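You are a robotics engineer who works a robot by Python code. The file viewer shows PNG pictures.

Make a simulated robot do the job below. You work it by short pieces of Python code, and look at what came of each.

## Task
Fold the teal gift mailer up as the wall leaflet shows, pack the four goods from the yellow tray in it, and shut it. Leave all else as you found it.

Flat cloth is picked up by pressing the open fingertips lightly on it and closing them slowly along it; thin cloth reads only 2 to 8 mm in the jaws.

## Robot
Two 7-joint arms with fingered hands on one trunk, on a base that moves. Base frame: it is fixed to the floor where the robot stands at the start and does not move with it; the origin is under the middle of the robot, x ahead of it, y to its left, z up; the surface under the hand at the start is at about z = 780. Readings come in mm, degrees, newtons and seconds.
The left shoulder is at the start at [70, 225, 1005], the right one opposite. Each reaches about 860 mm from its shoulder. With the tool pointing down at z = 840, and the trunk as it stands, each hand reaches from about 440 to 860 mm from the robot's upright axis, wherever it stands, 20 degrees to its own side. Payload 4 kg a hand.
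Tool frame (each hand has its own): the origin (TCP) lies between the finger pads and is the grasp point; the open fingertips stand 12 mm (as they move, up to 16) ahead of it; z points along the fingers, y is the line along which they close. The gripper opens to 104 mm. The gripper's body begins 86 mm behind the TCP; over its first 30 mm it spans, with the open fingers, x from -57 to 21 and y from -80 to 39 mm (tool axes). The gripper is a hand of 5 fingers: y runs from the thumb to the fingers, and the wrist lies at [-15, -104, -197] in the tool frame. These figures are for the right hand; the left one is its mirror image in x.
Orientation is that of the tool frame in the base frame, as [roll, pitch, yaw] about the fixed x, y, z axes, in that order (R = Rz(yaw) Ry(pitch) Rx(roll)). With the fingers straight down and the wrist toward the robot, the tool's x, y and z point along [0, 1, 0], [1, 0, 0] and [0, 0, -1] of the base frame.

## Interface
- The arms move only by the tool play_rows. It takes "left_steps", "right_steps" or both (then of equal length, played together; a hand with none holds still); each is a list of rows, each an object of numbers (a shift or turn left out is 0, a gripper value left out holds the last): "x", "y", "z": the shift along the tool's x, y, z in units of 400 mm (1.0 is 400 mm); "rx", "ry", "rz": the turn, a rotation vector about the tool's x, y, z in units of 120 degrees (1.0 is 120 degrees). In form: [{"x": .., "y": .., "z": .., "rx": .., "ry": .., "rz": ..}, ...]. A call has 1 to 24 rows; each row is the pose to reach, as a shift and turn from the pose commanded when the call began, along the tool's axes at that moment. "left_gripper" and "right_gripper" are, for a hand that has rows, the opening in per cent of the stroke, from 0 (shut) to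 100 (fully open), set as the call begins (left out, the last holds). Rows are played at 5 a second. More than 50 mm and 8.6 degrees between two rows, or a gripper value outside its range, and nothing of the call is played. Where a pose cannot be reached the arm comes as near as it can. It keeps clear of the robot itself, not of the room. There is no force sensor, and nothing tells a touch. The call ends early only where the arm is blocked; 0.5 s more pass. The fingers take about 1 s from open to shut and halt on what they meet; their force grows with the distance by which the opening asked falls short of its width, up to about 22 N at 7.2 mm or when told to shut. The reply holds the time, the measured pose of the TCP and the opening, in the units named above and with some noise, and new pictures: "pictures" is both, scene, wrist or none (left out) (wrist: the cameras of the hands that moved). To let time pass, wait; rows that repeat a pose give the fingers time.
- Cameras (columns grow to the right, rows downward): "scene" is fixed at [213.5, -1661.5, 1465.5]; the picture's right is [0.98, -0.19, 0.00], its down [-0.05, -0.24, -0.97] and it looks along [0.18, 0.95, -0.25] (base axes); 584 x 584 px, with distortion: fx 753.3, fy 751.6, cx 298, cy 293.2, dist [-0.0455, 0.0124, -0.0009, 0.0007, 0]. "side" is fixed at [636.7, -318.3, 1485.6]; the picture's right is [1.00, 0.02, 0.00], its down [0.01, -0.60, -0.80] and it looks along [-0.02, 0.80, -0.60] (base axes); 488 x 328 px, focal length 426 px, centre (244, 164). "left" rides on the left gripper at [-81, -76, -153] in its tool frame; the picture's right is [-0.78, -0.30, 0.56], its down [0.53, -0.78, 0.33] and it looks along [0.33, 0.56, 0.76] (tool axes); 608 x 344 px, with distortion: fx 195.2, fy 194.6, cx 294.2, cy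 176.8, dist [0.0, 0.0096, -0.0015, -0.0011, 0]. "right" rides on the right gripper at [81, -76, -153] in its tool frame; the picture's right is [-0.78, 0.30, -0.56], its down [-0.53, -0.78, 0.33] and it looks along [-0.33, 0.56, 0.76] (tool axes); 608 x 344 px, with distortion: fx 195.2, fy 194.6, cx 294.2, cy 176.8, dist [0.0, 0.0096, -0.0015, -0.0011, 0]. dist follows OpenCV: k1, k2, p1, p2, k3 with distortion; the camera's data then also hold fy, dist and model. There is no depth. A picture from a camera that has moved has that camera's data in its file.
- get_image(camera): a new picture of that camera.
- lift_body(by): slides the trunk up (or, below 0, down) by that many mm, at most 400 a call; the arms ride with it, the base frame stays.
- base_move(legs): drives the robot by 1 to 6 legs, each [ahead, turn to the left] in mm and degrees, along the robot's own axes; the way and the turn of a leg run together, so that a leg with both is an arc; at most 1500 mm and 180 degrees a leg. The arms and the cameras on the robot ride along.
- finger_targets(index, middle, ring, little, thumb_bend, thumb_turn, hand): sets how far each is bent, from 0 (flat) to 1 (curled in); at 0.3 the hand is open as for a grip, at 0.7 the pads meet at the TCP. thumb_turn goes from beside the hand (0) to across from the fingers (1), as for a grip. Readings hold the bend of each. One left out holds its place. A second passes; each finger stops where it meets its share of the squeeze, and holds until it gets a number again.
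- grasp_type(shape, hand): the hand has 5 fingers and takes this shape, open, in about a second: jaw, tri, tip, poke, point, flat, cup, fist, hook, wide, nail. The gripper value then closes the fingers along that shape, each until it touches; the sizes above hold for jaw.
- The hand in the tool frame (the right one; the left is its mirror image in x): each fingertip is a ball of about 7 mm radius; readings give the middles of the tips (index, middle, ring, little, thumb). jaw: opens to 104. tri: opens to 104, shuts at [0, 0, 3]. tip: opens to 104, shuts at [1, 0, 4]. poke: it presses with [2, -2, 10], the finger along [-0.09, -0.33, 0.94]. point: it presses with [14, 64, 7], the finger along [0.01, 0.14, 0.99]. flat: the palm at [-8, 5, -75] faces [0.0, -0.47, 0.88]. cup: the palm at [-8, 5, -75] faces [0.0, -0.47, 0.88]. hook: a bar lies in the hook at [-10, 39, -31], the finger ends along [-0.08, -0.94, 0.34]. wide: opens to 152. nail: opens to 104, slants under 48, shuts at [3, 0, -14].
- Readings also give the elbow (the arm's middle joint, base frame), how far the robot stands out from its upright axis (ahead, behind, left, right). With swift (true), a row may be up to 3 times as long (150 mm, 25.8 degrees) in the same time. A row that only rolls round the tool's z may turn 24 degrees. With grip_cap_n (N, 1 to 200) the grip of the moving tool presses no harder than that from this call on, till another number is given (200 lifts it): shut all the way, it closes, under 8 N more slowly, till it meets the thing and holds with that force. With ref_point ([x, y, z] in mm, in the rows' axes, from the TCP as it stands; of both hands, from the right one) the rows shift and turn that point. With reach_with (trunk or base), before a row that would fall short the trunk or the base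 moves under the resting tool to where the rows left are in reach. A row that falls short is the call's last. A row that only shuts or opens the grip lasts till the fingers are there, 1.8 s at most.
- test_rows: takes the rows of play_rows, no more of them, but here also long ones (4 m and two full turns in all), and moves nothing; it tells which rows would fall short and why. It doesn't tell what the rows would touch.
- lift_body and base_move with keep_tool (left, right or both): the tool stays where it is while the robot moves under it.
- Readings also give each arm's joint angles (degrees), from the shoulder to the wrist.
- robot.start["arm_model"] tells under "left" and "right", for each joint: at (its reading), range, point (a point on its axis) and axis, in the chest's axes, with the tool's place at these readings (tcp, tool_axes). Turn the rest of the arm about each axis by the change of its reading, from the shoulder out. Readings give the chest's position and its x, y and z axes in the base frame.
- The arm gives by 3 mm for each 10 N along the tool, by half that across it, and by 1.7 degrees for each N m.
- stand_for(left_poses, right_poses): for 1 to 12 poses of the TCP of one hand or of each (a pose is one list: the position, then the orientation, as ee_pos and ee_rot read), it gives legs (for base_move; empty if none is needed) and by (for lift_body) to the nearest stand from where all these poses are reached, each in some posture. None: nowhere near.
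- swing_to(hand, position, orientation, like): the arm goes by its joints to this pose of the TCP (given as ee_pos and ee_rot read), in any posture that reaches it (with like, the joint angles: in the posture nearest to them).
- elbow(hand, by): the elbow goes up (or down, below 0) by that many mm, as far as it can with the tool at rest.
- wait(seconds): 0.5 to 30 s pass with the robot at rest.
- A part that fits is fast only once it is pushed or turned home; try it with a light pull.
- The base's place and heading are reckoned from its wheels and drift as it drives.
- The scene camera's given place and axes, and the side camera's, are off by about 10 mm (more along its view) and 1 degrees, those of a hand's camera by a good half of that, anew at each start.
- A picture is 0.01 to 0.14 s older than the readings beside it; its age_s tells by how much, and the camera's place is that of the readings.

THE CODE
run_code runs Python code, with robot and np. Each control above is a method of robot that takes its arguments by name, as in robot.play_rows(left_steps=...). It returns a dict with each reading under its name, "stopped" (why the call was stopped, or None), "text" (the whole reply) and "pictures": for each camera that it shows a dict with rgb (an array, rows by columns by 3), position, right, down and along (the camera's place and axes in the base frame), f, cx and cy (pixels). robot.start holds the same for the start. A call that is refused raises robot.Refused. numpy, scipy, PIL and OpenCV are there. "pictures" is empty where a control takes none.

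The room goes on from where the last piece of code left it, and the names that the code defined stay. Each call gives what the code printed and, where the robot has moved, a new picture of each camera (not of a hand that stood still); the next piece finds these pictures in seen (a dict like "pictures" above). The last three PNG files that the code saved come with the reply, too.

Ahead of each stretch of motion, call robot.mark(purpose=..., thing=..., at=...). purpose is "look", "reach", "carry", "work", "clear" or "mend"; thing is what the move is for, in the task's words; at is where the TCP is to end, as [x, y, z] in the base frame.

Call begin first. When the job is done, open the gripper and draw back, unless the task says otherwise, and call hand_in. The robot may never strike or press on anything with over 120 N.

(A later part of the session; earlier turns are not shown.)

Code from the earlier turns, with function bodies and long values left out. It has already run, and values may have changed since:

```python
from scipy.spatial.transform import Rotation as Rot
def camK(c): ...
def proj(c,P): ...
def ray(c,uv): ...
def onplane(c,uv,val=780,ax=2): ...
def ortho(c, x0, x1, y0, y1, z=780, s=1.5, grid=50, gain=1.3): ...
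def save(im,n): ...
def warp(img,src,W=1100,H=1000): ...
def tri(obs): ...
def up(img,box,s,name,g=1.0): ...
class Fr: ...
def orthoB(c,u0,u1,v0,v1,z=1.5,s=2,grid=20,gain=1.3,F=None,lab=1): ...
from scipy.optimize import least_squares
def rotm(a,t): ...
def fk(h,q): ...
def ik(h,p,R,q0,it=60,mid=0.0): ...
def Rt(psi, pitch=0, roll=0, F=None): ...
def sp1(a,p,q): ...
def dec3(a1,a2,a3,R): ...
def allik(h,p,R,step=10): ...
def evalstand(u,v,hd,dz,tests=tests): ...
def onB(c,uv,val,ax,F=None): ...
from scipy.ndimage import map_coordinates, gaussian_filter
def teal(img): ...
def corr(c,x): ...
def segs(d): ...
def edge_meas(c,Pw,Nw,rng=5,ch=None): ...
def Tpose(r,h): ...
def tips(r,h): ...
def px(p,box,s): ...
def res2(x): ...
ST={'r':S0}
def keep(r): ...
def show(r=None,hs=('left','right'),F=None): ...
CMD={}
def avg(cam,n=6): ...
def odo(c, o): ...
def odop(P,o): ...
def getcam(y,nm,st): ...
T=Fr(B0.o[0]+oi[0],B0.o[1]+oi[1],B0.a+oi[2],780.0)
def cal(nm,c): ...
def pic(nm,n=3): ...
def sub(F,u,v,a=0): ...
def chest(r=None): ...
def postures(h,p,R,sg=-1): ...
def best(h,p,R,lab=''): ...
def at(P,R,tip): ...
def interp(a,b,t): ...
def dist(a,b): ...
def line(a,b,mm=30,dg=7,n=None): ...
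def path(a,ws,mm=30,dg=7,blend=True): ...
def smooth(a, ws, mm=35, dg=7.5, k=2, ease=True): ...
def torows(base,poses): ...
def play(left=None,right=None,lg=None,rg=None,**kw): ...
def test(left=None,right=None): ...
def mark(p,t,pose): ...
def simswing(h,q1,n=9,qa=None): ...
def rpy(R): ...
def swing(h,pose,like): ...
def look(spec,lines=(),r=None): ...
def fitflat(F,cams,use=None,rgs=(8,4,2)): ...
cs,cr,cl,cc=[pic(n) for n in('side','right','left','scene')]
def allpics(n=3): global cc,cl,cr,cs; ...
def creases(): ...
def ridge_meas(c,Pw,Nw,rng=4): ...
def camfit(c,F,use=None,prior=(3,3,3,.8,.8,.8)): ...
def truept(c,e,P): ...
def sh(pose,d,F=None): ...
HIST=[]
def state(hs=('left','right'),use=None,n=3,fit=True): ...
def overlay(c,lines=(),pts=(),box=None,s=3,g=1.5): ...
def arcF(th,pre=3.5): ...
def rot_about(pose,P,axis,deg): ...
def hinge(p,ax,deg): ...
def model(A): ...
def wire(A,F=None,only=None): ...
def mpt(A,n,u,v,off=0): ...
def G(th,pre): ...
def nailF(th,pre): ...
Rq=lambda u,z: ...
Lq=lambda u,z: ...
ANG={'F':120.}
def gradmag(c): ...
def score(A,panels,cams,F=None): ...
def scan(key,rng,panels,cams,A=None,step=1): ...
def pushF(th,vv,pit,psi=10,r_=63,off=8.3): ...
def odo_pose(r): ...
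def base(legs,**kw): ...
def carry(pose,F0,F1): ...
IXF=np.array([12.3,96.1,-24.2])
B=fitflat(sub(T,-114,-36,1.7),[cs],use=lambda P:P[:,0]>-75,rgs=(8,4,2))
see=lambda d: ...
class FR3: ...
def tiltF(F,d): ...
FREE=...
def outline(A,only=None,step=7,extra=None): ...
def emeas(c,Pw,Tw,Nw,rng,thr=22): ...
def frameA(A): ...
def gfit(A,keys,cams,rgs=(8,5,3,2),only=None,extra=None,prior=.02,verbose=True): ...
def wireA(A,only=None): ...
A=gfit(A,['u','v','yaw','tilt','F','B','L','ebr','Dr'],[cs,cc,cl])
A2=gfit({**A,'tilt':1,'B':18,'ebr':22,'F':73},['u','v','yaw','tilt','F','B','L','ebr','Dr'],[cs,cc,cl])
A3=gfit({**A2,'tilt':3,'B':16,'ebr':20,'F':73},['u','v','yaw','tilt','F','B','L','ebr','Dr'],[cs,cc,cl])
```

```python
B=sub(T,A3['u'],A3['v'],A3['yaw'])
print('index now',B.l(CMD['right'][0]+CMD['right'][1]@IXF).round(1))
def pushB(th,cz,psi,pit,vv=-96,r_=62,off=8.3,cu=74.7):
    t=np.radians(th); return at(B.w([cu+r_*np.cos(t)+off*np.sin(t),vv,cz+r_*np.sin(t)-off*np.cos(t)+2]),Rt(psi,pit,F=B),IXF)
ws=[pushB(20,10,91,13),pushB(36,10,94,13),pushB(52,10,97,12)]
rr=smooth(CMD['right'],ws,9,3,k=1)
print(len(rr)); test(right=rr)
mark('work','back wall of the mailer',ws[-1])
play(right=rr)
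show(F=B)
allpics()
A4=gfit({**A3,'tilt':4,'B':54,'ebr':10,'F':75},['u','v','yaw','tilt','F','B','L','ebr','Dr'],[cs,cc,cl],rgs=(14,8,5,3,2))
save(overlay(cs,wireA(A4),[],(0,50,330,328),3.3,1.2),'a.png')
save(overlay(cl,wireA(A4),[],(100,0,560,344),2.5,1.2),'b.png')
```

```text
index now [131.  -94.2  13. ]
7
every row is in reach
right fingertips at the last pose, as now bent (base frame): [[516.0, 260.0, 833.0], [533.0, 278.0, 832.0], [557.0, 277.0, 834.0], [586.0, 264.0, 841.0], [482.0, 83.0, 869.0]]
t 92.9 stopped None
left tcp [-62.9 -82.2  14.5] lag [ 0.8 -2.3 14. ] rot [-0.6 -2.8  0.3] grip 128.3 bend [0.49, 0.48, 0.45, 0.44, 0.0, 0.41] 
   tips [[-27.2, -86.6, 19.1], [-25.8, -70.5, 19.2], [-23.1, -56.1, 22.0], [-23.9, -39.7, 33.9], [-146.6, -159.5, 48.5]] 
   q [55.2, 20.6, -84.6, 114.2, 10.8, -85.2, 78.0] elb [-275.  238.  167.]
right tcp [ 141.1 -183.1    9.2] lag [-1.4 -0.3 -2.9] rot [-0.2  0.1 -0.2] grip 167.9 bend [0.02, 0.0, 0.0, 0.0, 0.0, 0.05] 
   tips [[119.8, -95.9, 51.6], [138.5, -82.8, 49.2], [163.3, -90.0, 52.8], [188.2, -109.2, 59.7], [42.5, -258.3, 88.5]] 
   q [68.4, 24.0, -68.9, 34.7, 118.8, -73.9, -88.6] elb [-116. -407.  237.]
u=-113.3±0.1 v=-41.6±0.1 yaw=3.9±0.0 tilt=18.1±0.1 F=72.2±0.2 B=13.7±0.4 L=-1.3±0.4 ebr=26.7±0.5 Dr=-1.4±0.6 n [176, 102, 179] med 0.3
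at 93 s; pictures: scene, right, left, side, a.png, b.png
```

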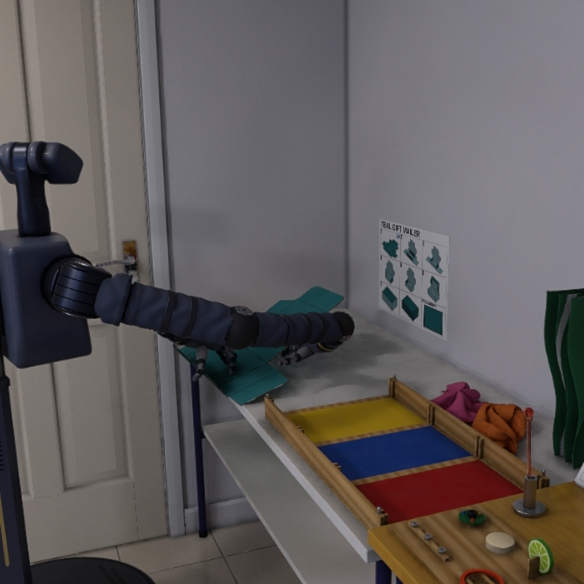

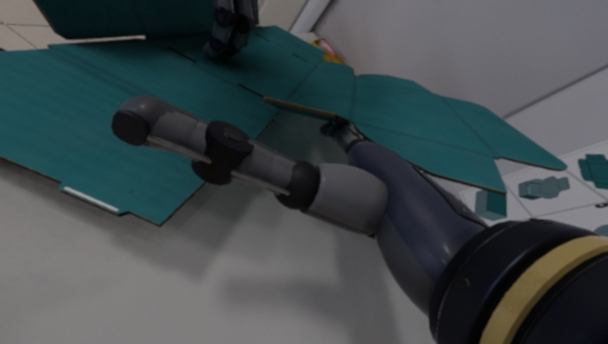

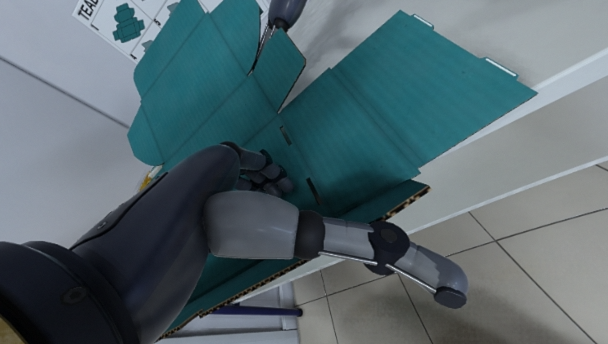

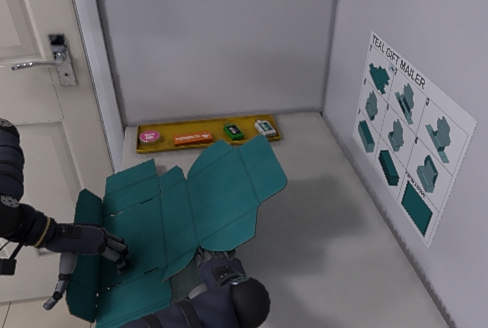

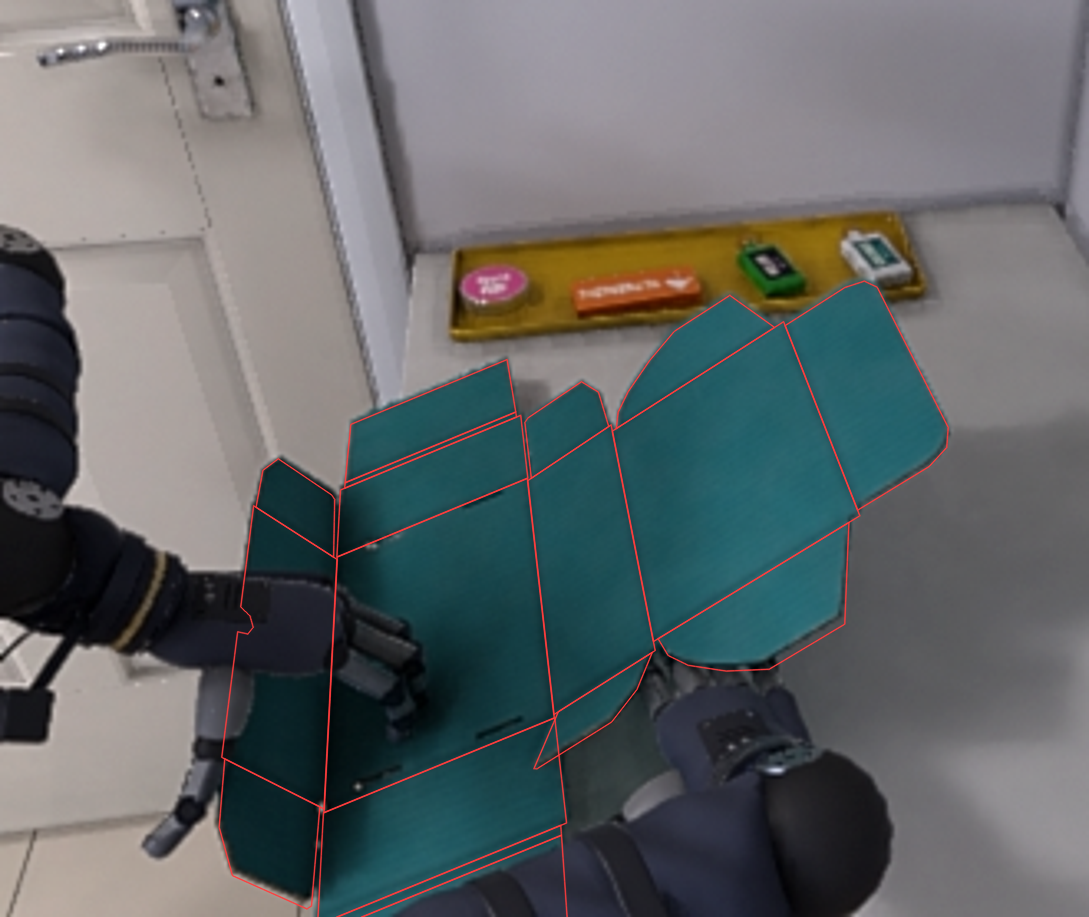

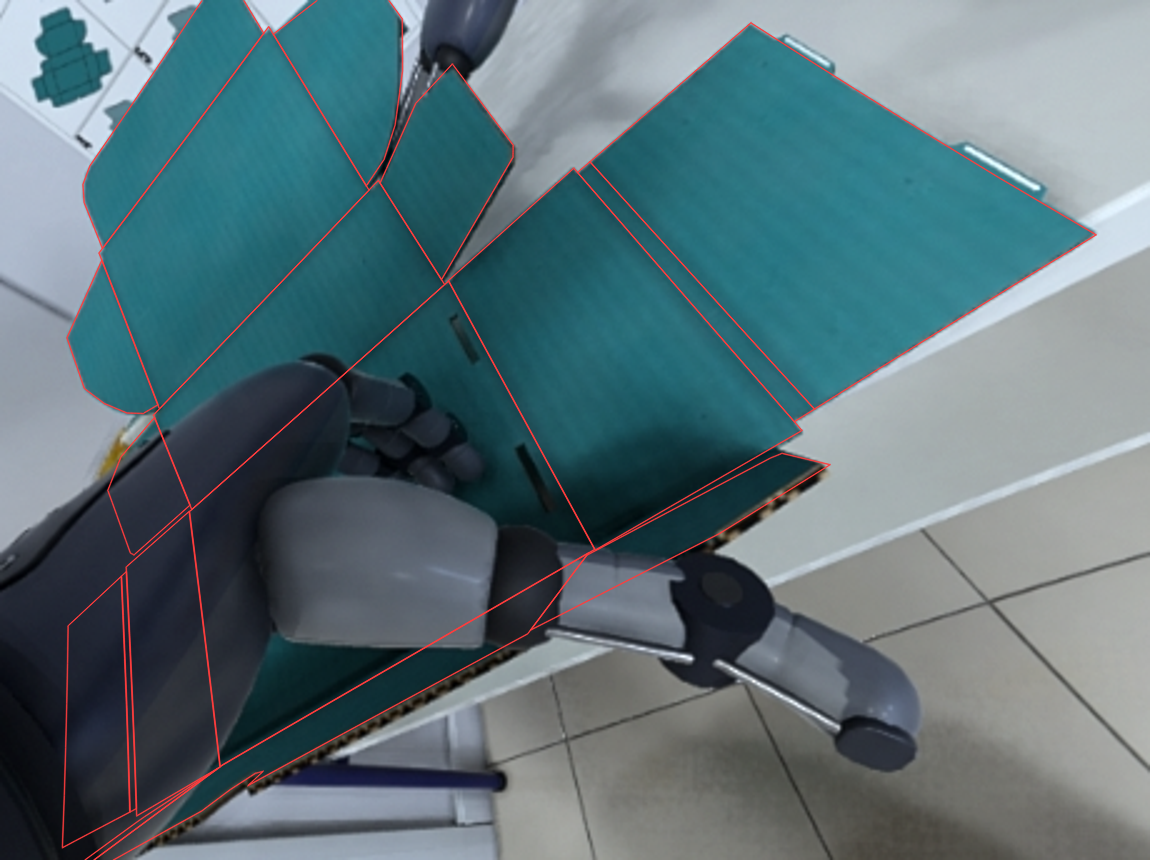

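```python
A5=gfit(A4,['u','v','z','yaw','tilt','roll','F','B','L','ebr','Dr','Sr','Sl','K'],[cs,cc,cl],rgs=(3,2))
F5=frameA(A5); print('floor under fingers',F5.l(tips(ST['r'],'left')).round(1).tolist()); print('T',T.l(tips(ST['r'],'left')).round(1).tolist())
n=F5.R[:,2]; 
for v in(-110,-80,0,100):
    a=T.l(F5.w([-50,v,0])); b=T.l(F5.w([50,v,0])); s=-a[2]/(b[2]-a[2]); print('floor underside meets z=0 at T',(a+s*(b-a)).round(1))
print('right tips in wall frame',[(np.linalg.inv(model(A5)['B'][1])@np.r_[p,1])[:3].round(1).tolist() for p in F5.l(tips(ST['r'],'right'))])
for H in HIST:
    r=H['r']; s=f"{r['time_s']:6.1f} "
    for h in('left','right'):
        p,R=Tpose(r,h); c=H['CMD'][h]; s+=f" {h} at {H['B'].l(p).round()} lag {((p-c[0])@H['B'].R).round(1)} rot {np.degrees(Rot.from_matrix(R@c[1].T).as_rotvec()@H['B'].R).round(1)}"
    print(s)
```

```text
u=-113.6±0.2 v=-40.5±0.2 z=1.4±0.4 yaw=3.7±0.0 tilt=17.3±0.1 roll=-0.2±0.1 F=71.3±0.2 B=15.2±0.5 L=-2.3±0.6 ebr=24.6±0.6 Dr=-2.7±0.8 Sr=0.2±0.2 Sl=0.5±0.2 K=0.2±0.4 n [180, 102, 179] med 0.21
floor under fingers [[-22.5, -86.2, 9.9], [-21.0, -70.2, 9.9], [-17.5, -55.8, 12.0], [-14.5, -39.7, 24.0], [-128.6, -159.3, 71.9]]
T [[-134.7, -127.9, 19.1], [-134.2, -111.8, 19.2], [-132.4, -97.3, 22.0], [-134.1, -80.9, 33.9], [-249.9, -207.5, 48.5]]
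floor underside meets z=0 at T [-163.2 -153.9    0. ]
floor underside meets z=0 at T [-162.8 -123.8    0. ]
floor underside meets z=0 at T [-162.   -43.6    0. ]
floor underside meets z=0 at T [-160.9   56.7    0. ]
right tips in wall frame [[124.6, -96.8, -16.5], [139.2, -83.7, -28.4], [162.0, -91.2, -38.8], [186.4, -110.6, -46.6], [76.6, -259.7, 53.3]]
  30.1  left at [13. 65. -4.] lag [-1.  -0.9  3.5] rot [-0.5 -0.3  0. ] right at [-125.  -64.   -5.] lag [-3.5  0.5  4. ] rot [0.3 0.1 0.4]
  30.1  left at [11. 64. -4.] lag [-1.  -0.9  3.5] rot [-0.5 -0.3  0. ] right at [-128.  -64.   -5.] lag [-3.5  0.5  4. ] rot [0.3 0.1 0.4]
  31.6  left at [11. 64. -5.] lag [ 0.1 -0.8  8.2] rot [-0.5 -0.8  0.3] right at [-127.  -64.   -5.] lag [-3.9 -0.9  4.7] rot [0.4 0.  0.4]
  34.3  left at [12. 65. -5.] lag [0.8 0.4 7.9] rot [-0.9 -0.8  0.3] right at [-109.  -64.   33.] lag [ 1.5 -0.5 -1. ] rot [ 0.  -0.  -0.1]
  34.3  left at [11. 65. -5.] lag [0.8 0.4 7.9] rot [-0.9 -0.7  0.3] right at [-111.  -63.   33.] lag [ 1.5 -0.5 -1. ] rot [ 0.  -0.  -0.1]
  37.7  left at [10. 65. -4.] lag [ 0.4 -0.9 13.7] rot [-2.9 -1.5 -0.2] right at [-137.  -55.  -12.] lag [-2.5  1.4  3.7] rot [ 0.1 -0.1  0.1]
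  39.0  left at [10. 64. -3.] lag [ 0.6 -1.5 11.6] rot [-2.5 -1.4  0. ] right at [-127.  -55.  -10.] lag [-6.1  0.7  5.7] rot [0.4 0.4 0.4]
  40.3  left at [13. 63. -3.] lag [ 3.4 -2.7 11.6] rot [-2.8 -1.4  0. ] right at [-125.  -56.    2.] lag [-3.4 -0.1  0.1] rot [-0.   0.   0.2]
  43.2  left at [11. 64. -3.] lag [ 1.7 -1.6 11.5] rot [-2.8 -1.4  0. ] right at [-29. -55.  57.] lag [-1.  -0.1  0.1] rot [ 0.1 -0.1  0.1]
  47.0  left at [10. 64. -5.] lag [ 1.4 -2.1 11.3] rot [-1.9 -1.1  0.3] right at [-115.  -33.   15.] lag [ 0.  -0.3 -1.6] rot [-0.1 -0.1 -0.2]
  50.0  left at [ 15. 247.  10.] lag [ 1.8 -1.7 -1. ] rot [ 0.1  0.2 -0.1] right at [  57. -235.    8.] lag [-0.3 -0.8 -0.1] rot [-0.2 -0.  -0.2]
  52.3  left at [  3. 245.  -1.] lag [-0.8 -0.9  1.1] rot [-0.2 -0.6  0.1] right at [  45. -233.   -2.] lag [ 0.1 -0.3  1.6] rot [-0.1 -0.2 -0.2]
  56.3  left at [14. 63. -5.] lag [ 1.9 -1.6  4.9] rot [-0.8 -0.6 -0.1] right at [-109.  -46.  -10.] lag [-0.   0.6  1.1] rot [-0.1 -0.1 -0.2]
  58.8  left at [13. 63. -4.] lag [ 1.3 -2.   5.3] rot [-0.4 -0.4  0. ] right at [-21. -47.  59.] lag [-0.6 -0.4  1.4] rot [ 0.1 -0.2 -0.1]
  59.9  left at [ 2. 65. -4.] lag [ 1.1 -2.6  5.4] rot [-0.7 -0.5 -0.1] right at [-76. -41.  56.] lag [-0.1 -0.8  1.5] rot [-0.1 -0.2 -0.1]
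  61.0  left at [ 4. 64. -6.] lag [ 2.6 -3.1  3.5] rot [-0.8 -0.6 -0.4] right at [-98. -35.  34.] lag [-1.1  0.6  0.6] rot [-0.1 -0.  -0.1]
  64.4  left at [37. 39. -6.] lag [-0.5 -2.8  6.8] rot [-1.4 -0.9  0.5] right at [ -2. -72.  35.] lag [-3.9  0.3  5.8] rot [ 0.3 -0.   0.3]
  65.9  left at [36. 39. -4.] lag [ 1.3 -3.8  8.6] rot [-1.6 -0.8  0.5] right at [-86. -68.  42.] lag [-0.5  0.2  0.8] rot [ 0.2 -0.2 -0.2]
  71.0  left at [-90. -49.  44.] lag [ 0.9  0.5 -0.9] rot [-0.2  0.  -0. ] right at [  78. -361.   82.] lag [ 0.9 -1.4 -3.3] rot [ 0.2 -0.   0.1]
  74.5  left at [-91. -50.  45.] lag [-0.8 -0.7 -0.5] rot [-0.1  0.1 -0.1] right at [  78. -360.   82.] lag [ 0.8 -1.3 -3.3] rot [ 0.2 -0.   0.1]
at 93 s; pictures: none, as the robot has not moved
```

```python
mark('mend','floor of the mailer',CMD['left'])
r=keep(robot.finger_targets(index=0.06,middle=0,ring=0.06,little=0,hand='left'))
show(F=B); print(r['left_fingertips'])
allpics()
KEYS=['u','v','yaw','tilt','F','B','L','ebr','Dr']
A6=gfit(A4,KEYS,[cs,cc,cl],rgs=(14,8,5,3,2))
save(overlay(cs,wireA(A6),[],(0,50,330,328),3.3,1.2),'a.png')
save(overlay(cl,wireA(A6),[],(100,0,560,344),2.5,1.2),'b.png')
```

```text
t 94.2 stopped None
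left tcp [-65.5 -82.1  10.4] lag [-1.8 -2.2  9.9] rot [-0.6 -2.6  0.2] grip 148.2 bend [0.44, 0.34, 0.13, 0.35, 0.0, 0.1] 
   tips [[-22.8, -89.4, 20.0], [-10.4, -70.7, 21.6], [15.5, -51.6, 38.2], [-16.6, -37.8, 35.8], [-138.9, -181.1, 86.8]] 
   q [54.9, 20.6, -85.0, 114.3, 10.7, -85.3, 78.2] elb [-277.  238.  163.]
right tcp [ 140.8 -182.8    9.4] lag [-1.7  0.  -2.7] rot [-0.2  0.1 -0.3] grip 167.9 bend [0.02, 0.0, 0.0, 0.0, 0.0, 0.05] 
   tips [[119.7, -97.3, 50.6], [140.5, -81.8, 49.7], [163.2, -89.8, 53.0], [188.0, -109.0, 59.9], [42.1, -257.8, 88.7]] 
   q [68.4, 24.0, -68.9, 34.6, 118.9, -73.9, -88.4] elb [-119. -408.  236.]
[[-6.8, 43.9, -1.5], [12.0, 56.1, -1.0], [31.3, 84.4, -12.8], [44.7, 52.2, -16.6], [-100.9, -56.9, -87.3]]
u=-113.4±0.2 v=-39.6±0.2 yaw=3.9±0.0 tilt=17.3±0.1 F=71.7±0.2 B=14.7±0.4 L=-0.5±0.4 ebr=25.6±0.5 Dr=-2.0±0.9 n [175, 93, 164] med 0.31
at 94 s; pictures: scene, left, side, a.png, b.png
```

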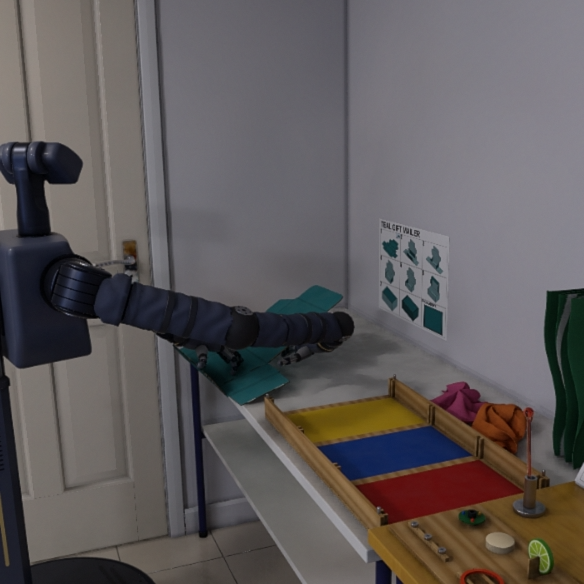

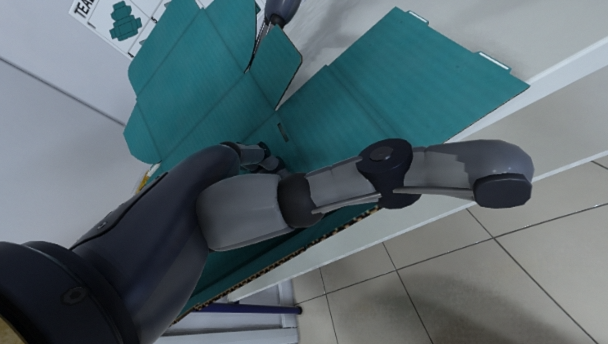

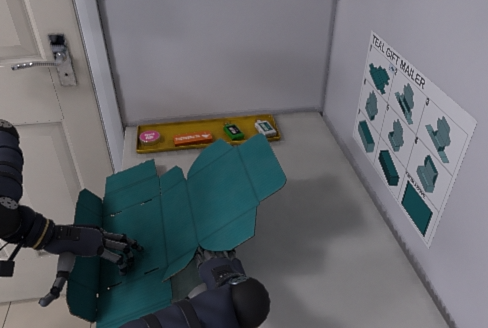

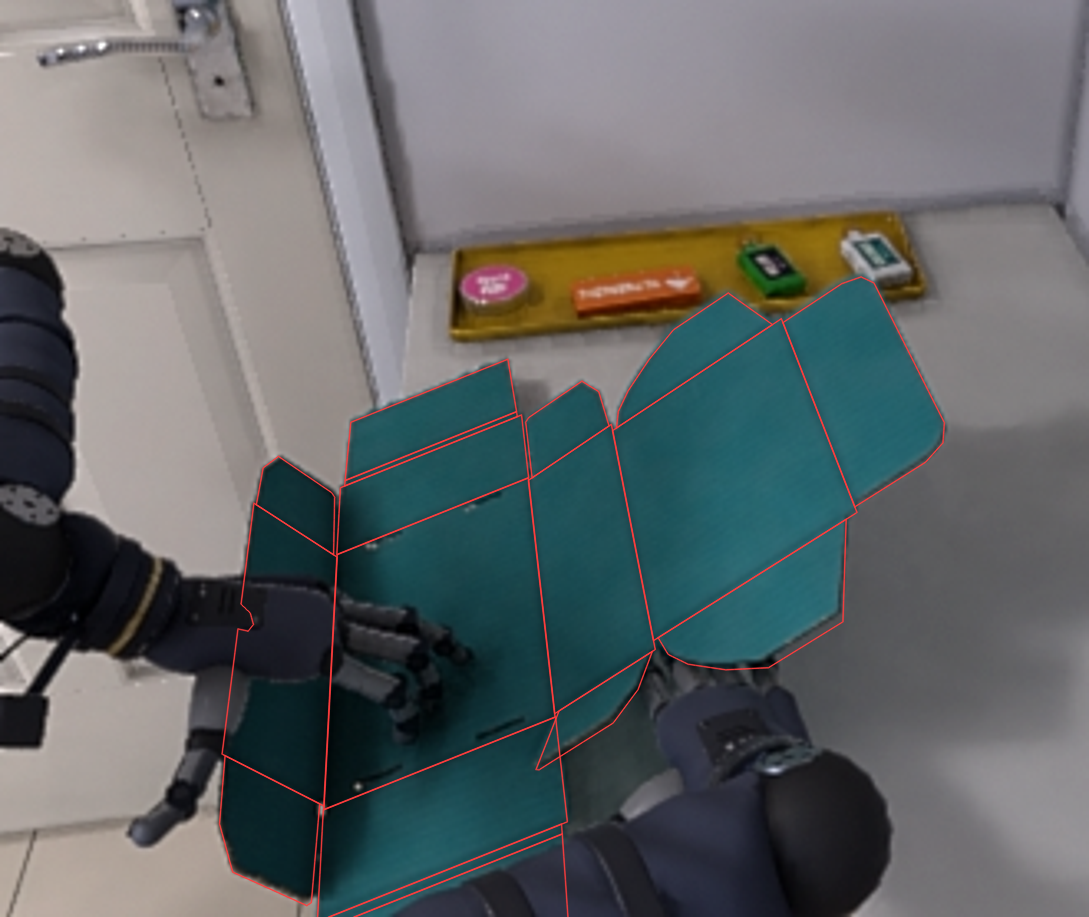

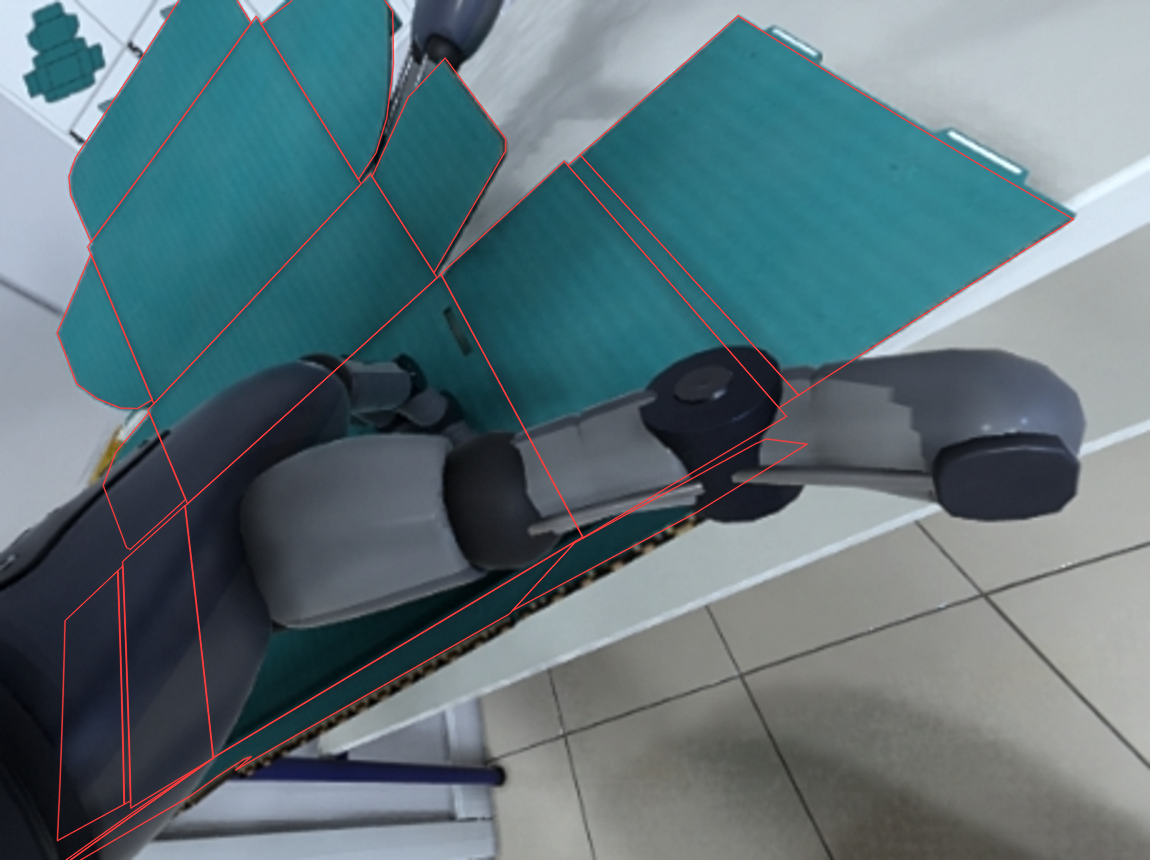

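```python
g1=(B.w([-60,-84,18]),Rt(0,-6,F=B))
mark('mend','floor of the mailer',g1)
play(left=smooth(CMD['left'],[g1],6,3)+[g1,g1])
show(F=B,hs=('left',)); print(ST['r']['left_fingertips'])
allpics()
A7=gfit(A6,KEYS,[cs,cc,cl],rgs=(14,8,5,3,2))
save(overlay(cs,wireA(A7),[],(0,50,330,328),3.3,1.2),'a.png')
```

```text
t 96.3 stopped None
left tcp [-58.3 -85.   19.9] lag [ 1.7 -1.   1.9] rot [ 0.  -1.3  0.7] grip 169.9 bend [0.15, 0.05, 0.06, 0.17, 0.0, 0.04] 
   tips [[24.3, -90.4, 27.0], [42.3, -77.8, 27.7], [32.9, -53.5, 29.0], [8.5, -35.2, 40.3], [-101.0, -188.9, 121.9]] 
   q [59.5, 16.6, -78.9, 106.2, 31.3, -89.3, 71.6] elb [-254.  216.  187.]
[[-6.3, 81.6, -13.8], [6.0, 99.7, -16.0], [30.5, 90.5, -16.6], [49.0, 65.4, -25.8], [-103.3, -52.2, -98.1]]
u=-113.7±0.2 v=-35.4±0.1 yaw=6.7±0.0 tilt=13.1±0.1 F=69.6±0.4 B=20.8±0.4 L=-1.1±0.5 ebr=26.2±0.4 Dr=-0.3±1.3 n [165, 133, 118] med 0.33
at 97 s; pictures: scene, left, side, a.png
```

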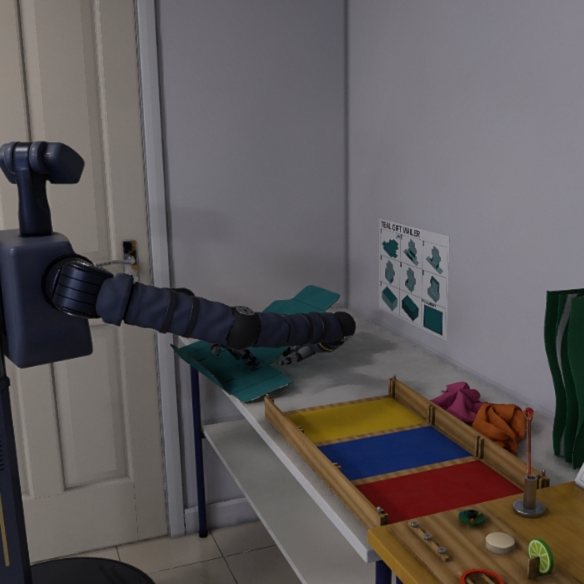

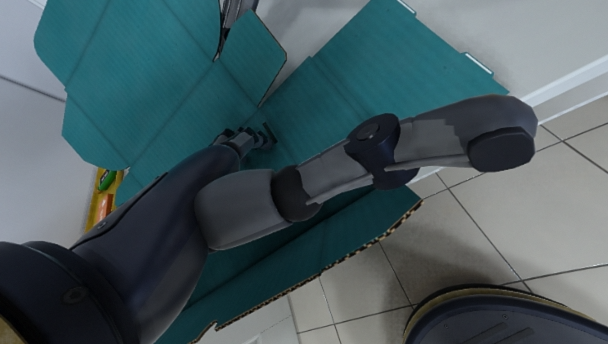

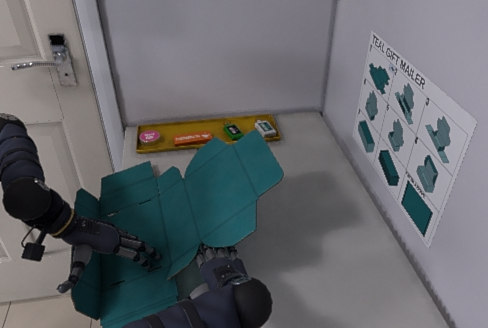

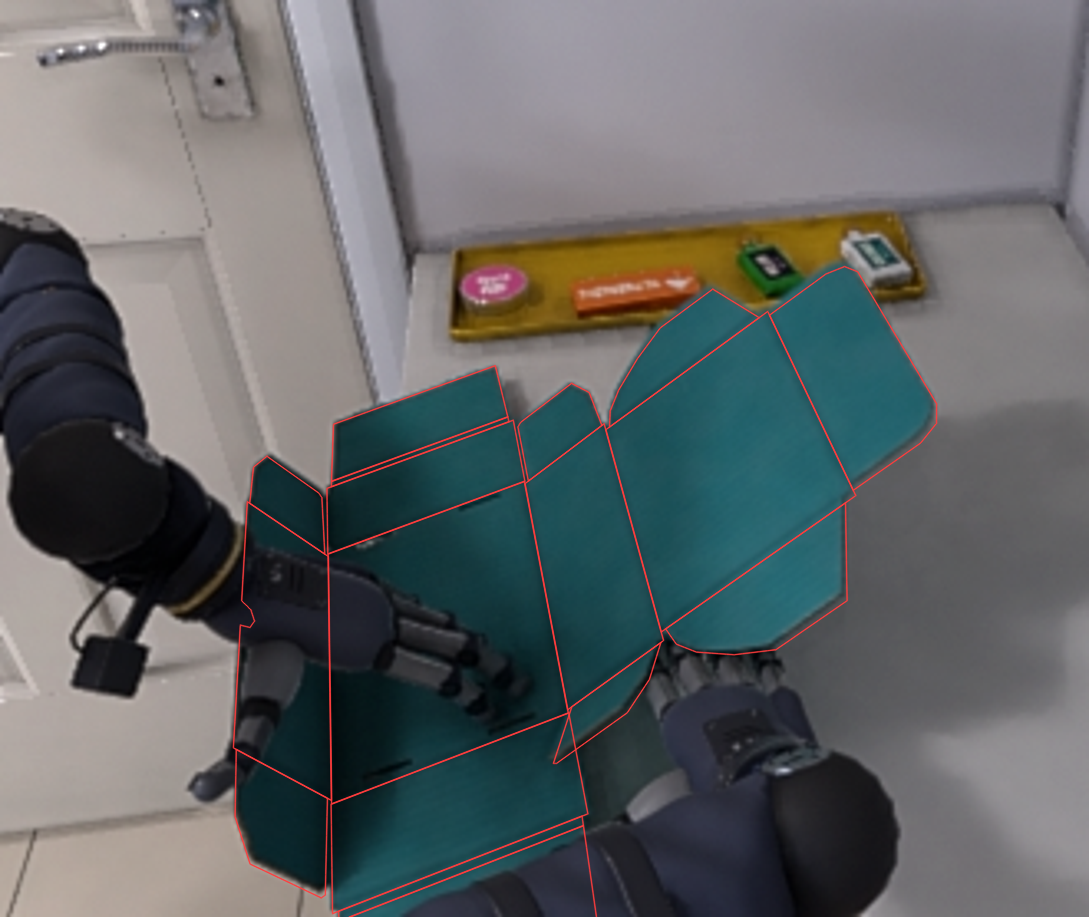

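```python
B=sub(T,A7['u'],A7['v'],A7['yaw'])
print('L tips',B.l(tips(ST['r'],'left')).round(1).tolist()); print('R tips',B.l(tips(ST['r'],'right')).round(1).tolist())
ML=np.array([7,101,-17.])
act=at(B.w([46,-80,9]),Rt(-2,-8,F=B),ML)
Fz=24
g2=(act[0]+[0,0,-0.3*Fz],Rt(-2,-8-1.7*Fz*0.102,F=B))
rB=pushB(55,1,97,12,vv=-94)
ll=smooth(CMD['left'],[g2],5,1.5); rr=line(CMD['right'],rB,n=4)
print(len(ll),B.l(g2[0]).round(1)); test(left=ll,right=rr)
mark('work','back wall of the mailer',rB)
play(left=ll,right=rr)
show(F=B)
allpics()
A8=gfit({**A7,'tilt':0.5,'B':50,'ebr':20},KEYS,[cs,cc,cl],rgs=(14,8,5,3,2))
save(overlay(cs,wireA(A8),[],(0,50,330,328),3.3,1.2),'a.png')
```

```text
L tips [[19.5, -96.3, 27.0], [38.3, -84.9, 27.7], [30.4, -60.0, 29.0], [7.0, -40.4, 40.3], [-111.4, -187.2, 121.9]]
R tips [[118.7, -110.9, 49.5], [137.9, -96.2, 49.8], [160.0, -105.7, 53.1], [183.6, -126.4, 60.0], [28.9, -266.0, 88.7]]
6 [-56.6 -83.4  -1. ]
every row is in reach
left fingertips at the last pose, as now bent (base frame): [[432.0, 250.0, 776.0], [446.0, 271.0, 777.0], [426.0, 286.0, 777.0], [402.0, 299.0, 792.0], [344.0, 124.0, 885.0]]
right fingertips at the last pose, as now bent (base frame): [[517.0, 274.0, 825.0], [530.0, 293.0, 825.0], [554.0, 293.0, 827.0], [584.0, 282.0, 835.0], [491.0, 96.0, 862.0]]
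t 98.3 stopped None
left tcp [-54.3 -83.5   5.2] lag [ 2.3 -0.1  6.2] rot [ 0.4 -2.7  0.5] grip 172.7 bend [0.07, 0.0, 0.06, 0.0, 0.0, 0.04] 
   tips [[36.4, -95.0, 8.6], [55.0, -72.0, 8.5], [39.0, -54.2, 7.4], [28.0, -32.6, 29.8], [-92.2, -186.8, 109.7]] 
   q [59.4, 14.9, -77.7, 99.7, 35.5, -88.6, 68.6] elb [-237.  221.  184.]
right tcp [ 139.1 -182.6    1.1] lag [-1.  -1.8 -4.3] rot [-0.5  0.1 -0.4] grip 167.8 bend [0.05, 0.01, 0.01, 0.0, 0.0, 0.05] 
   tips [[120.6, -97.9, 39.1], [138.9, -82.2, 39.4], [161.5, -88.7, 42.5], [186.6, -108.6, 51.2], [40.4, -256.9, 80.9]] 
   q [71.5, 13.8, -68.7, 15.5, 118.5, -80.1, -98.3] elb [-127. -347.  250.]
u=-119.9±0.2 v=-22.5±0.1 yaw=12.6±0.1 tilt=0.1±0.1 F=69.2±0.3 B=38.0±0.5 L=0.2±0.6 ebr=46.6±0.5 Dr=2.5±0.6 n [165, 175, 100] med 0.25
at 98 s; pictures: scene, right, left, side, a.png
```

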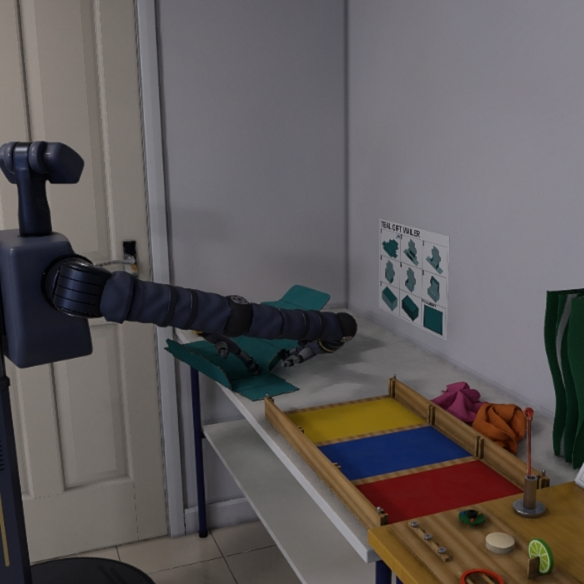

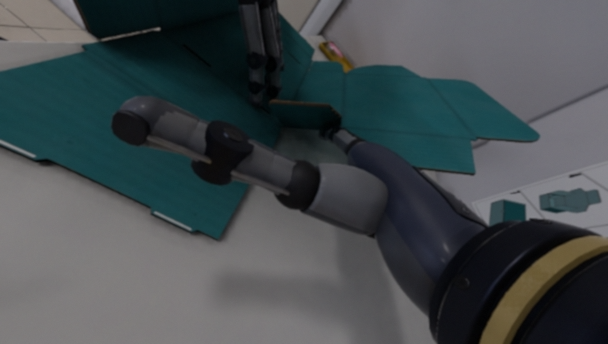

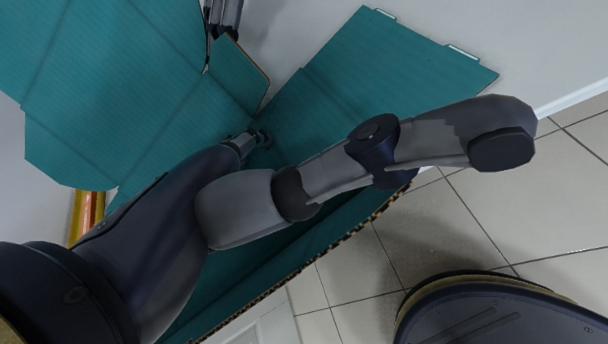

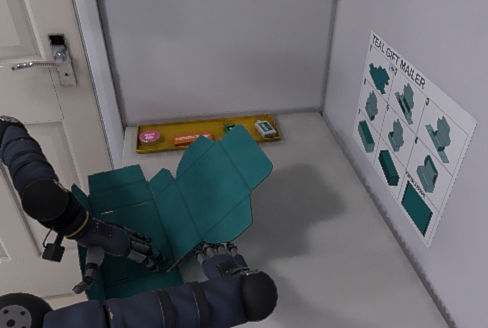

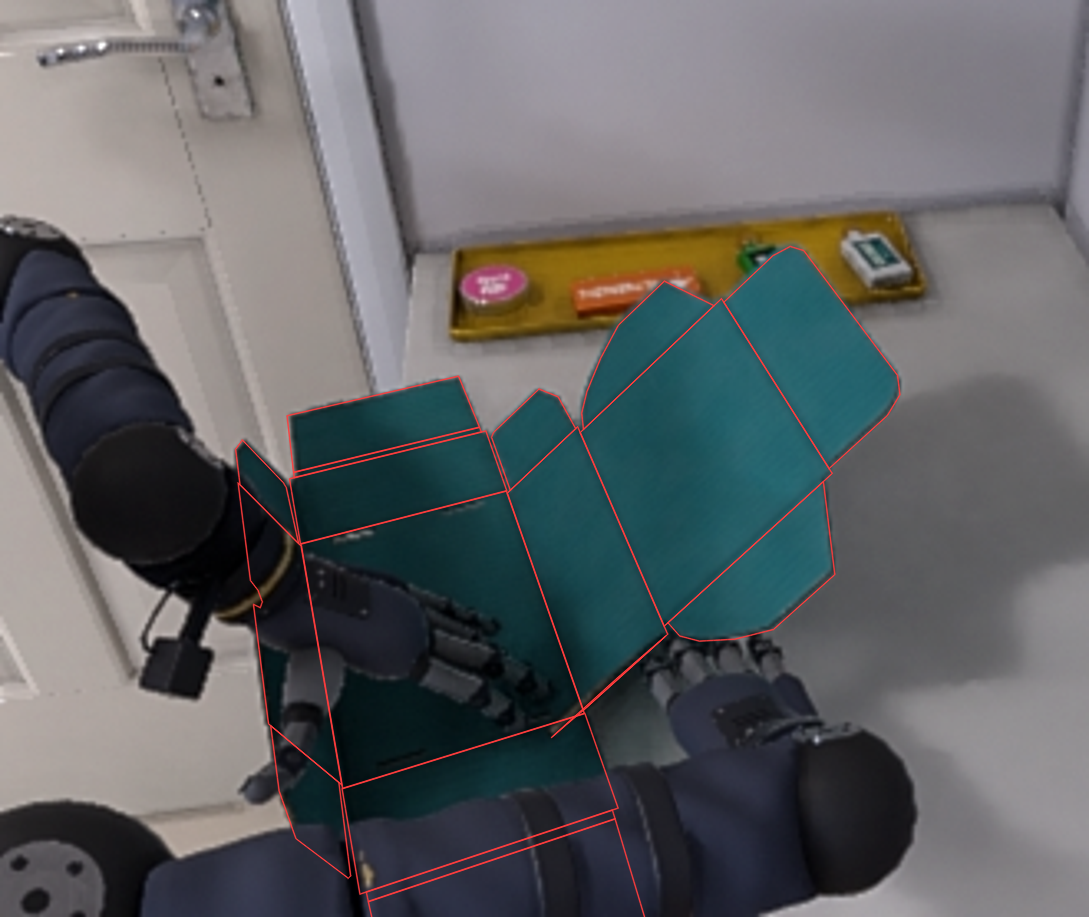

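```python
B=sub(T,A8['u'],A8['v'],A8['yaw'])
def inpanel(A,n,P): return (np.c_[frameA(A).l(P),np.ones(len(P))]@np.linalg.inv(model(A)[n][1]).T)[:,:3]
print('L tips',B.l(tips(ST['r'],'left')).round(1).tolist()); print('R tips',B.l(tips(ST['r'],'right')).round(1).tolist())
print('in wall',inpanel(A8,'B',tips(ST['r'],'right')).round(1).tolist()); print('in ear',inpanel(A8,'ebr',tips(ST['r'],'right')).round(1).tolist())
def beststand(h,p,R,ahead,turn,dz=0,lab=''):
    c,Rc=chest(); Q=Rot.from_euler('z',turn,degrees=True).as_matrix(); Qh=Rot.from_euler('z',turn/2,degrees=True).as_matrix()
    c2=c+Qh@Rc[:,0]*ahead+[0,0,dz]; R2=Q@Rc
    s=[(m,q,c2+R2@e) for m,q,e in allik(h,R2.T@(p-c2),R2.T@R) if q[5]<0]
    if not s: print(lab,h,'unreachable'); return
    m,q,e=max(s,key=lambda x:x[0]); W=p+R@np.array([15 if h=='left' else -15,-104,-197])
    print(lab,h,len(s),'mg',round(m),'q',q.round().astype(int),'elb',T.l(e).round(),'wrist',T.l(W).round())
for ah,tu in((70,5),(90,0)):
    print(ah,tu)
    for th,ps,pi in((42,100,33),(65,103,30),(90,106,22),(133,106,10)):
        beststand('right',*pushB(th,1,ps,pi,vv=-90),ah,tu,lab=str(th))
    beststand('left',*CMD['left'],ah,tu)
```

```text
L tips [[29.5, -112.2, 8.6], [50.4, -91.2, 8.5], [36.4, -71.9, 7.4], [27.7, -49.2, 29.8], [-107.9, -190.1, 109.7]]
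R tips [[113.0, -123.8, 39.1], [132.8, -110.1, 39.4], [154.6, -119.0, 42.5], [177.5, -141.4, 51.2], [16.6, -273.7, 80.9]]
in wall [[128.2, -123.8, 7.2], [144.0, -110.1, -4.8], [163.1, -119.0, -15.8], [186.4, -141.4, -23.1], [78.1, -273.7, 99.5]]
in ear [[128.2, -124.1, -4.6], [144.0, -106.0, -2.8], [163.1, -104.1, -16.9], [186.4, -114.2, -38.1], [78.1, -294.1, -50.1]]
70 5
42 right unreachable
65 right 26 mg 29 q [  60   25  -63   31  132  -86 -106] elb [-137. -406.  201.] wrist [ 143. -309.  105.]
90 right 18 mg 33 q [ 63  34 -72  50 131 -79 -97] elb [-135. -454.  221.] wrist [ 125. -299.  150.]
133 right 14 mg 42 q [ 60  42 -67  74 115 -73 -80] elb [-152. -504.  221.] wrist [  70. -288.  189.]
 left 18 mg 33 q [  77   10 -101  107   49  -80   89] elb [-294.  183.  268.] wrist [-221. -115.  214.]
90 0
42 right unreachable
65 right 27 mg 29 q [  60   19  -61   32  127  -86 -104] elb [-136. -413.  194.] wrist [ 143. -309.  105.]
90 right 18 mg 36 q [ 63  28 -70  51 127 -79 -95] elb [-135. -458.  212.] wrist [ 125. -299.  150.]
133 right 13 mg 44 q [ 66  38 -78  74 120 -69 -81] elb [-140. -511.  239.] wrist [  70. -288.  189.]
 left 18 mg 30 q [  78   15 -104  114   48  -82   96] elb [-253.  188.  275.] wrist [-221. -115.  214.]
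at 98 s; pictures: none, as the robot has not moved
```

```python
g3=rot_about((CMD['left'][0]+[0,0,-4.2],CMD['left'][1]),CMD['left'][0]+[0,0,-4.2],B.R[:,1],2.5)
w1=pushB(37,1,89,13,vv=-118,r_=59,off=7); w2=pushB(37,1,88,14,vv=-93,r_=61); w3=pushB(52,1,88,15,vv=-93); w4=pushB(70,1,91,16,vv=-93); w5=pushB(88,1,95,14,vv=-93)
rr=[CMD['right']]+line(CMD['right'],w1,n=2)+line(w1,w2,n=3)+smooth(w2,[w3,w4],8,3,k=1)
test(left=[g3],right=rr+[w5])
```

```text
right hand would fall short: row 2, 3, 4, 5, 6, 7, 8 (row 2: the arm is stretched; short by 7.0 mm and 1.0 degrees; another posture of the arm reaches the last pose; with reach_with the robot looks for a place from which the rows are in reach)
left fingertips at the last pose, as now bent (base frame): [[435.0, 247.0, 768.0], [444.0, 276.0, 767.0], [425.0, 286.0, 766.0], [413.0, 307.0, 792.0], [349.0, 126.0, 883.0]]
right fingertips at the last pose, as now bent (base frame): [[485.0, 287.0, 838.0], [495.0, 309.0, 839.0], [519.0, 311.0, 842.0], [550.0, 301.0, 850.0], [471.0, 108.0, 873.0]]
at 98 s; pictures: scene, side
```

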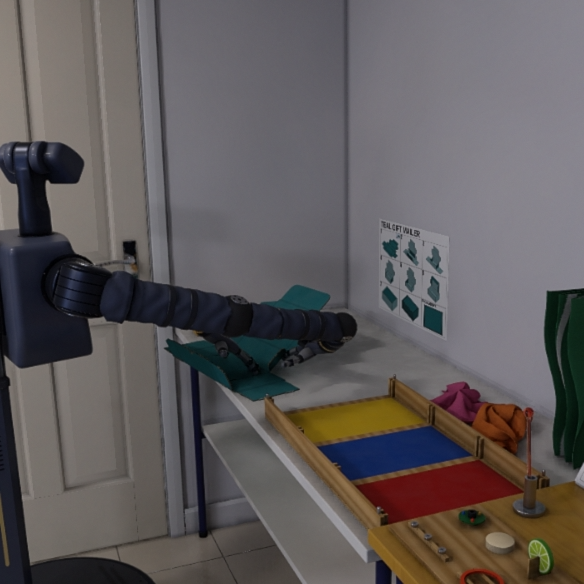

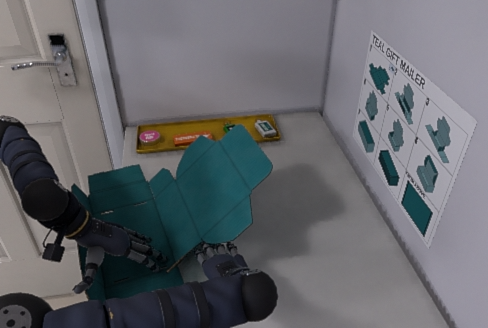

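```python
mark('reach','back wall of the mailer',CMD['right'])
r0=ST['r']
r=keep(robot.base_move(legs=[[70,4]],keep_tool='both'))
print(r['robot x, y, heading'],r['stopped']); print([l for l in r['text'].split('\n') if not any(l.startswith(k) for k in r)])
for h in('left','right'): print(h,'moved',((Tpose(r,h)[0]-Tpose(r0,h)[0])@B.R).round(1))
show(F=B)
allpics()
A9=gfit(A8,KEYS,[cs,cc],rgs=(8,5,3,2))
A9l=gfit(A9,['u','v','z','yaw'],[cl],rgs=(8,5,3,2))
A9r=gfit(A9,['u','v','z','yaw'],[cr],rgs=(8,5,3,2))
SHOWTIPS=True
look([('side',(0,50,330,328),3.3,1.2),('right',(100,0,560,260),2.5,1.4)],wireA(A9))
```

```text
[-46.8, 82.4, 29.5] None
[]
left moved [ 1.6  1.5 -0.4]
right moved [ 0.5 -0.3  2.6]
t 101.1 stopped None
left tcp [-57.8 -89.9   4.8] lag [3.9 1.2 5.8] rot [-0.1 -2.8  0.9] grip 174.0 bend [0.06, 0.0, 0.06, 0.0, 0.0, 0.04] 
   tips [[33.5, -109.8, 8.6], [50.3, -88.2, 6.4], [38.0, -67.0, 7.1], [28.2, -47.7, 28.3], [-105.7, -188.6, 109.6]] 
   q [57.0, 11.4, -81.9, 108.9, 32.1, -94.9, 75.6] elb [-163.  239.  171.]
right tcp [ 123.1 -210.3    3.7] lag [-0.6 -2.  -1.7] rot [-0.3  0.2 -0.3] grip 168.9 bend [0.02, 0.0, 0.0, 0.0, 0.0, 0.05] 
   tips [[113.1, -123.3, 44.1], [133.2, -109.1, 46.1], [155.1, -118.8, 46.7], [177.9, -141.8, 54.0], [17.3, -274.4, 83.3]] 
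   q [61.3, 42.8, -70.4, 65.5, 119.9, -64.9, -79.4] elb [-139. -472.  229.]
u=-126.8±0.2 v=-19.2±0.4 yaw=15.8±0.1 tilt=0.2±0.1 F=69.0±0.5 B=38.3±0.5 L=-2.8±0.7 ebr=48.3±0.8 Dr=-1.0±0.8 n [184, 180] med 0.2
u=-127.8±0.1 v=-21.1±0.2 z=-2.2±0.2 yaw=16.1±0.1 n [107] med 0.46
u=-126.3±0.2 v=-21.2±0.1 z=3.4±0.2 yaw=16.2±0.0 n [147] med 0.33
at 101 s; pictures: scene, side, a.png, b.png
```

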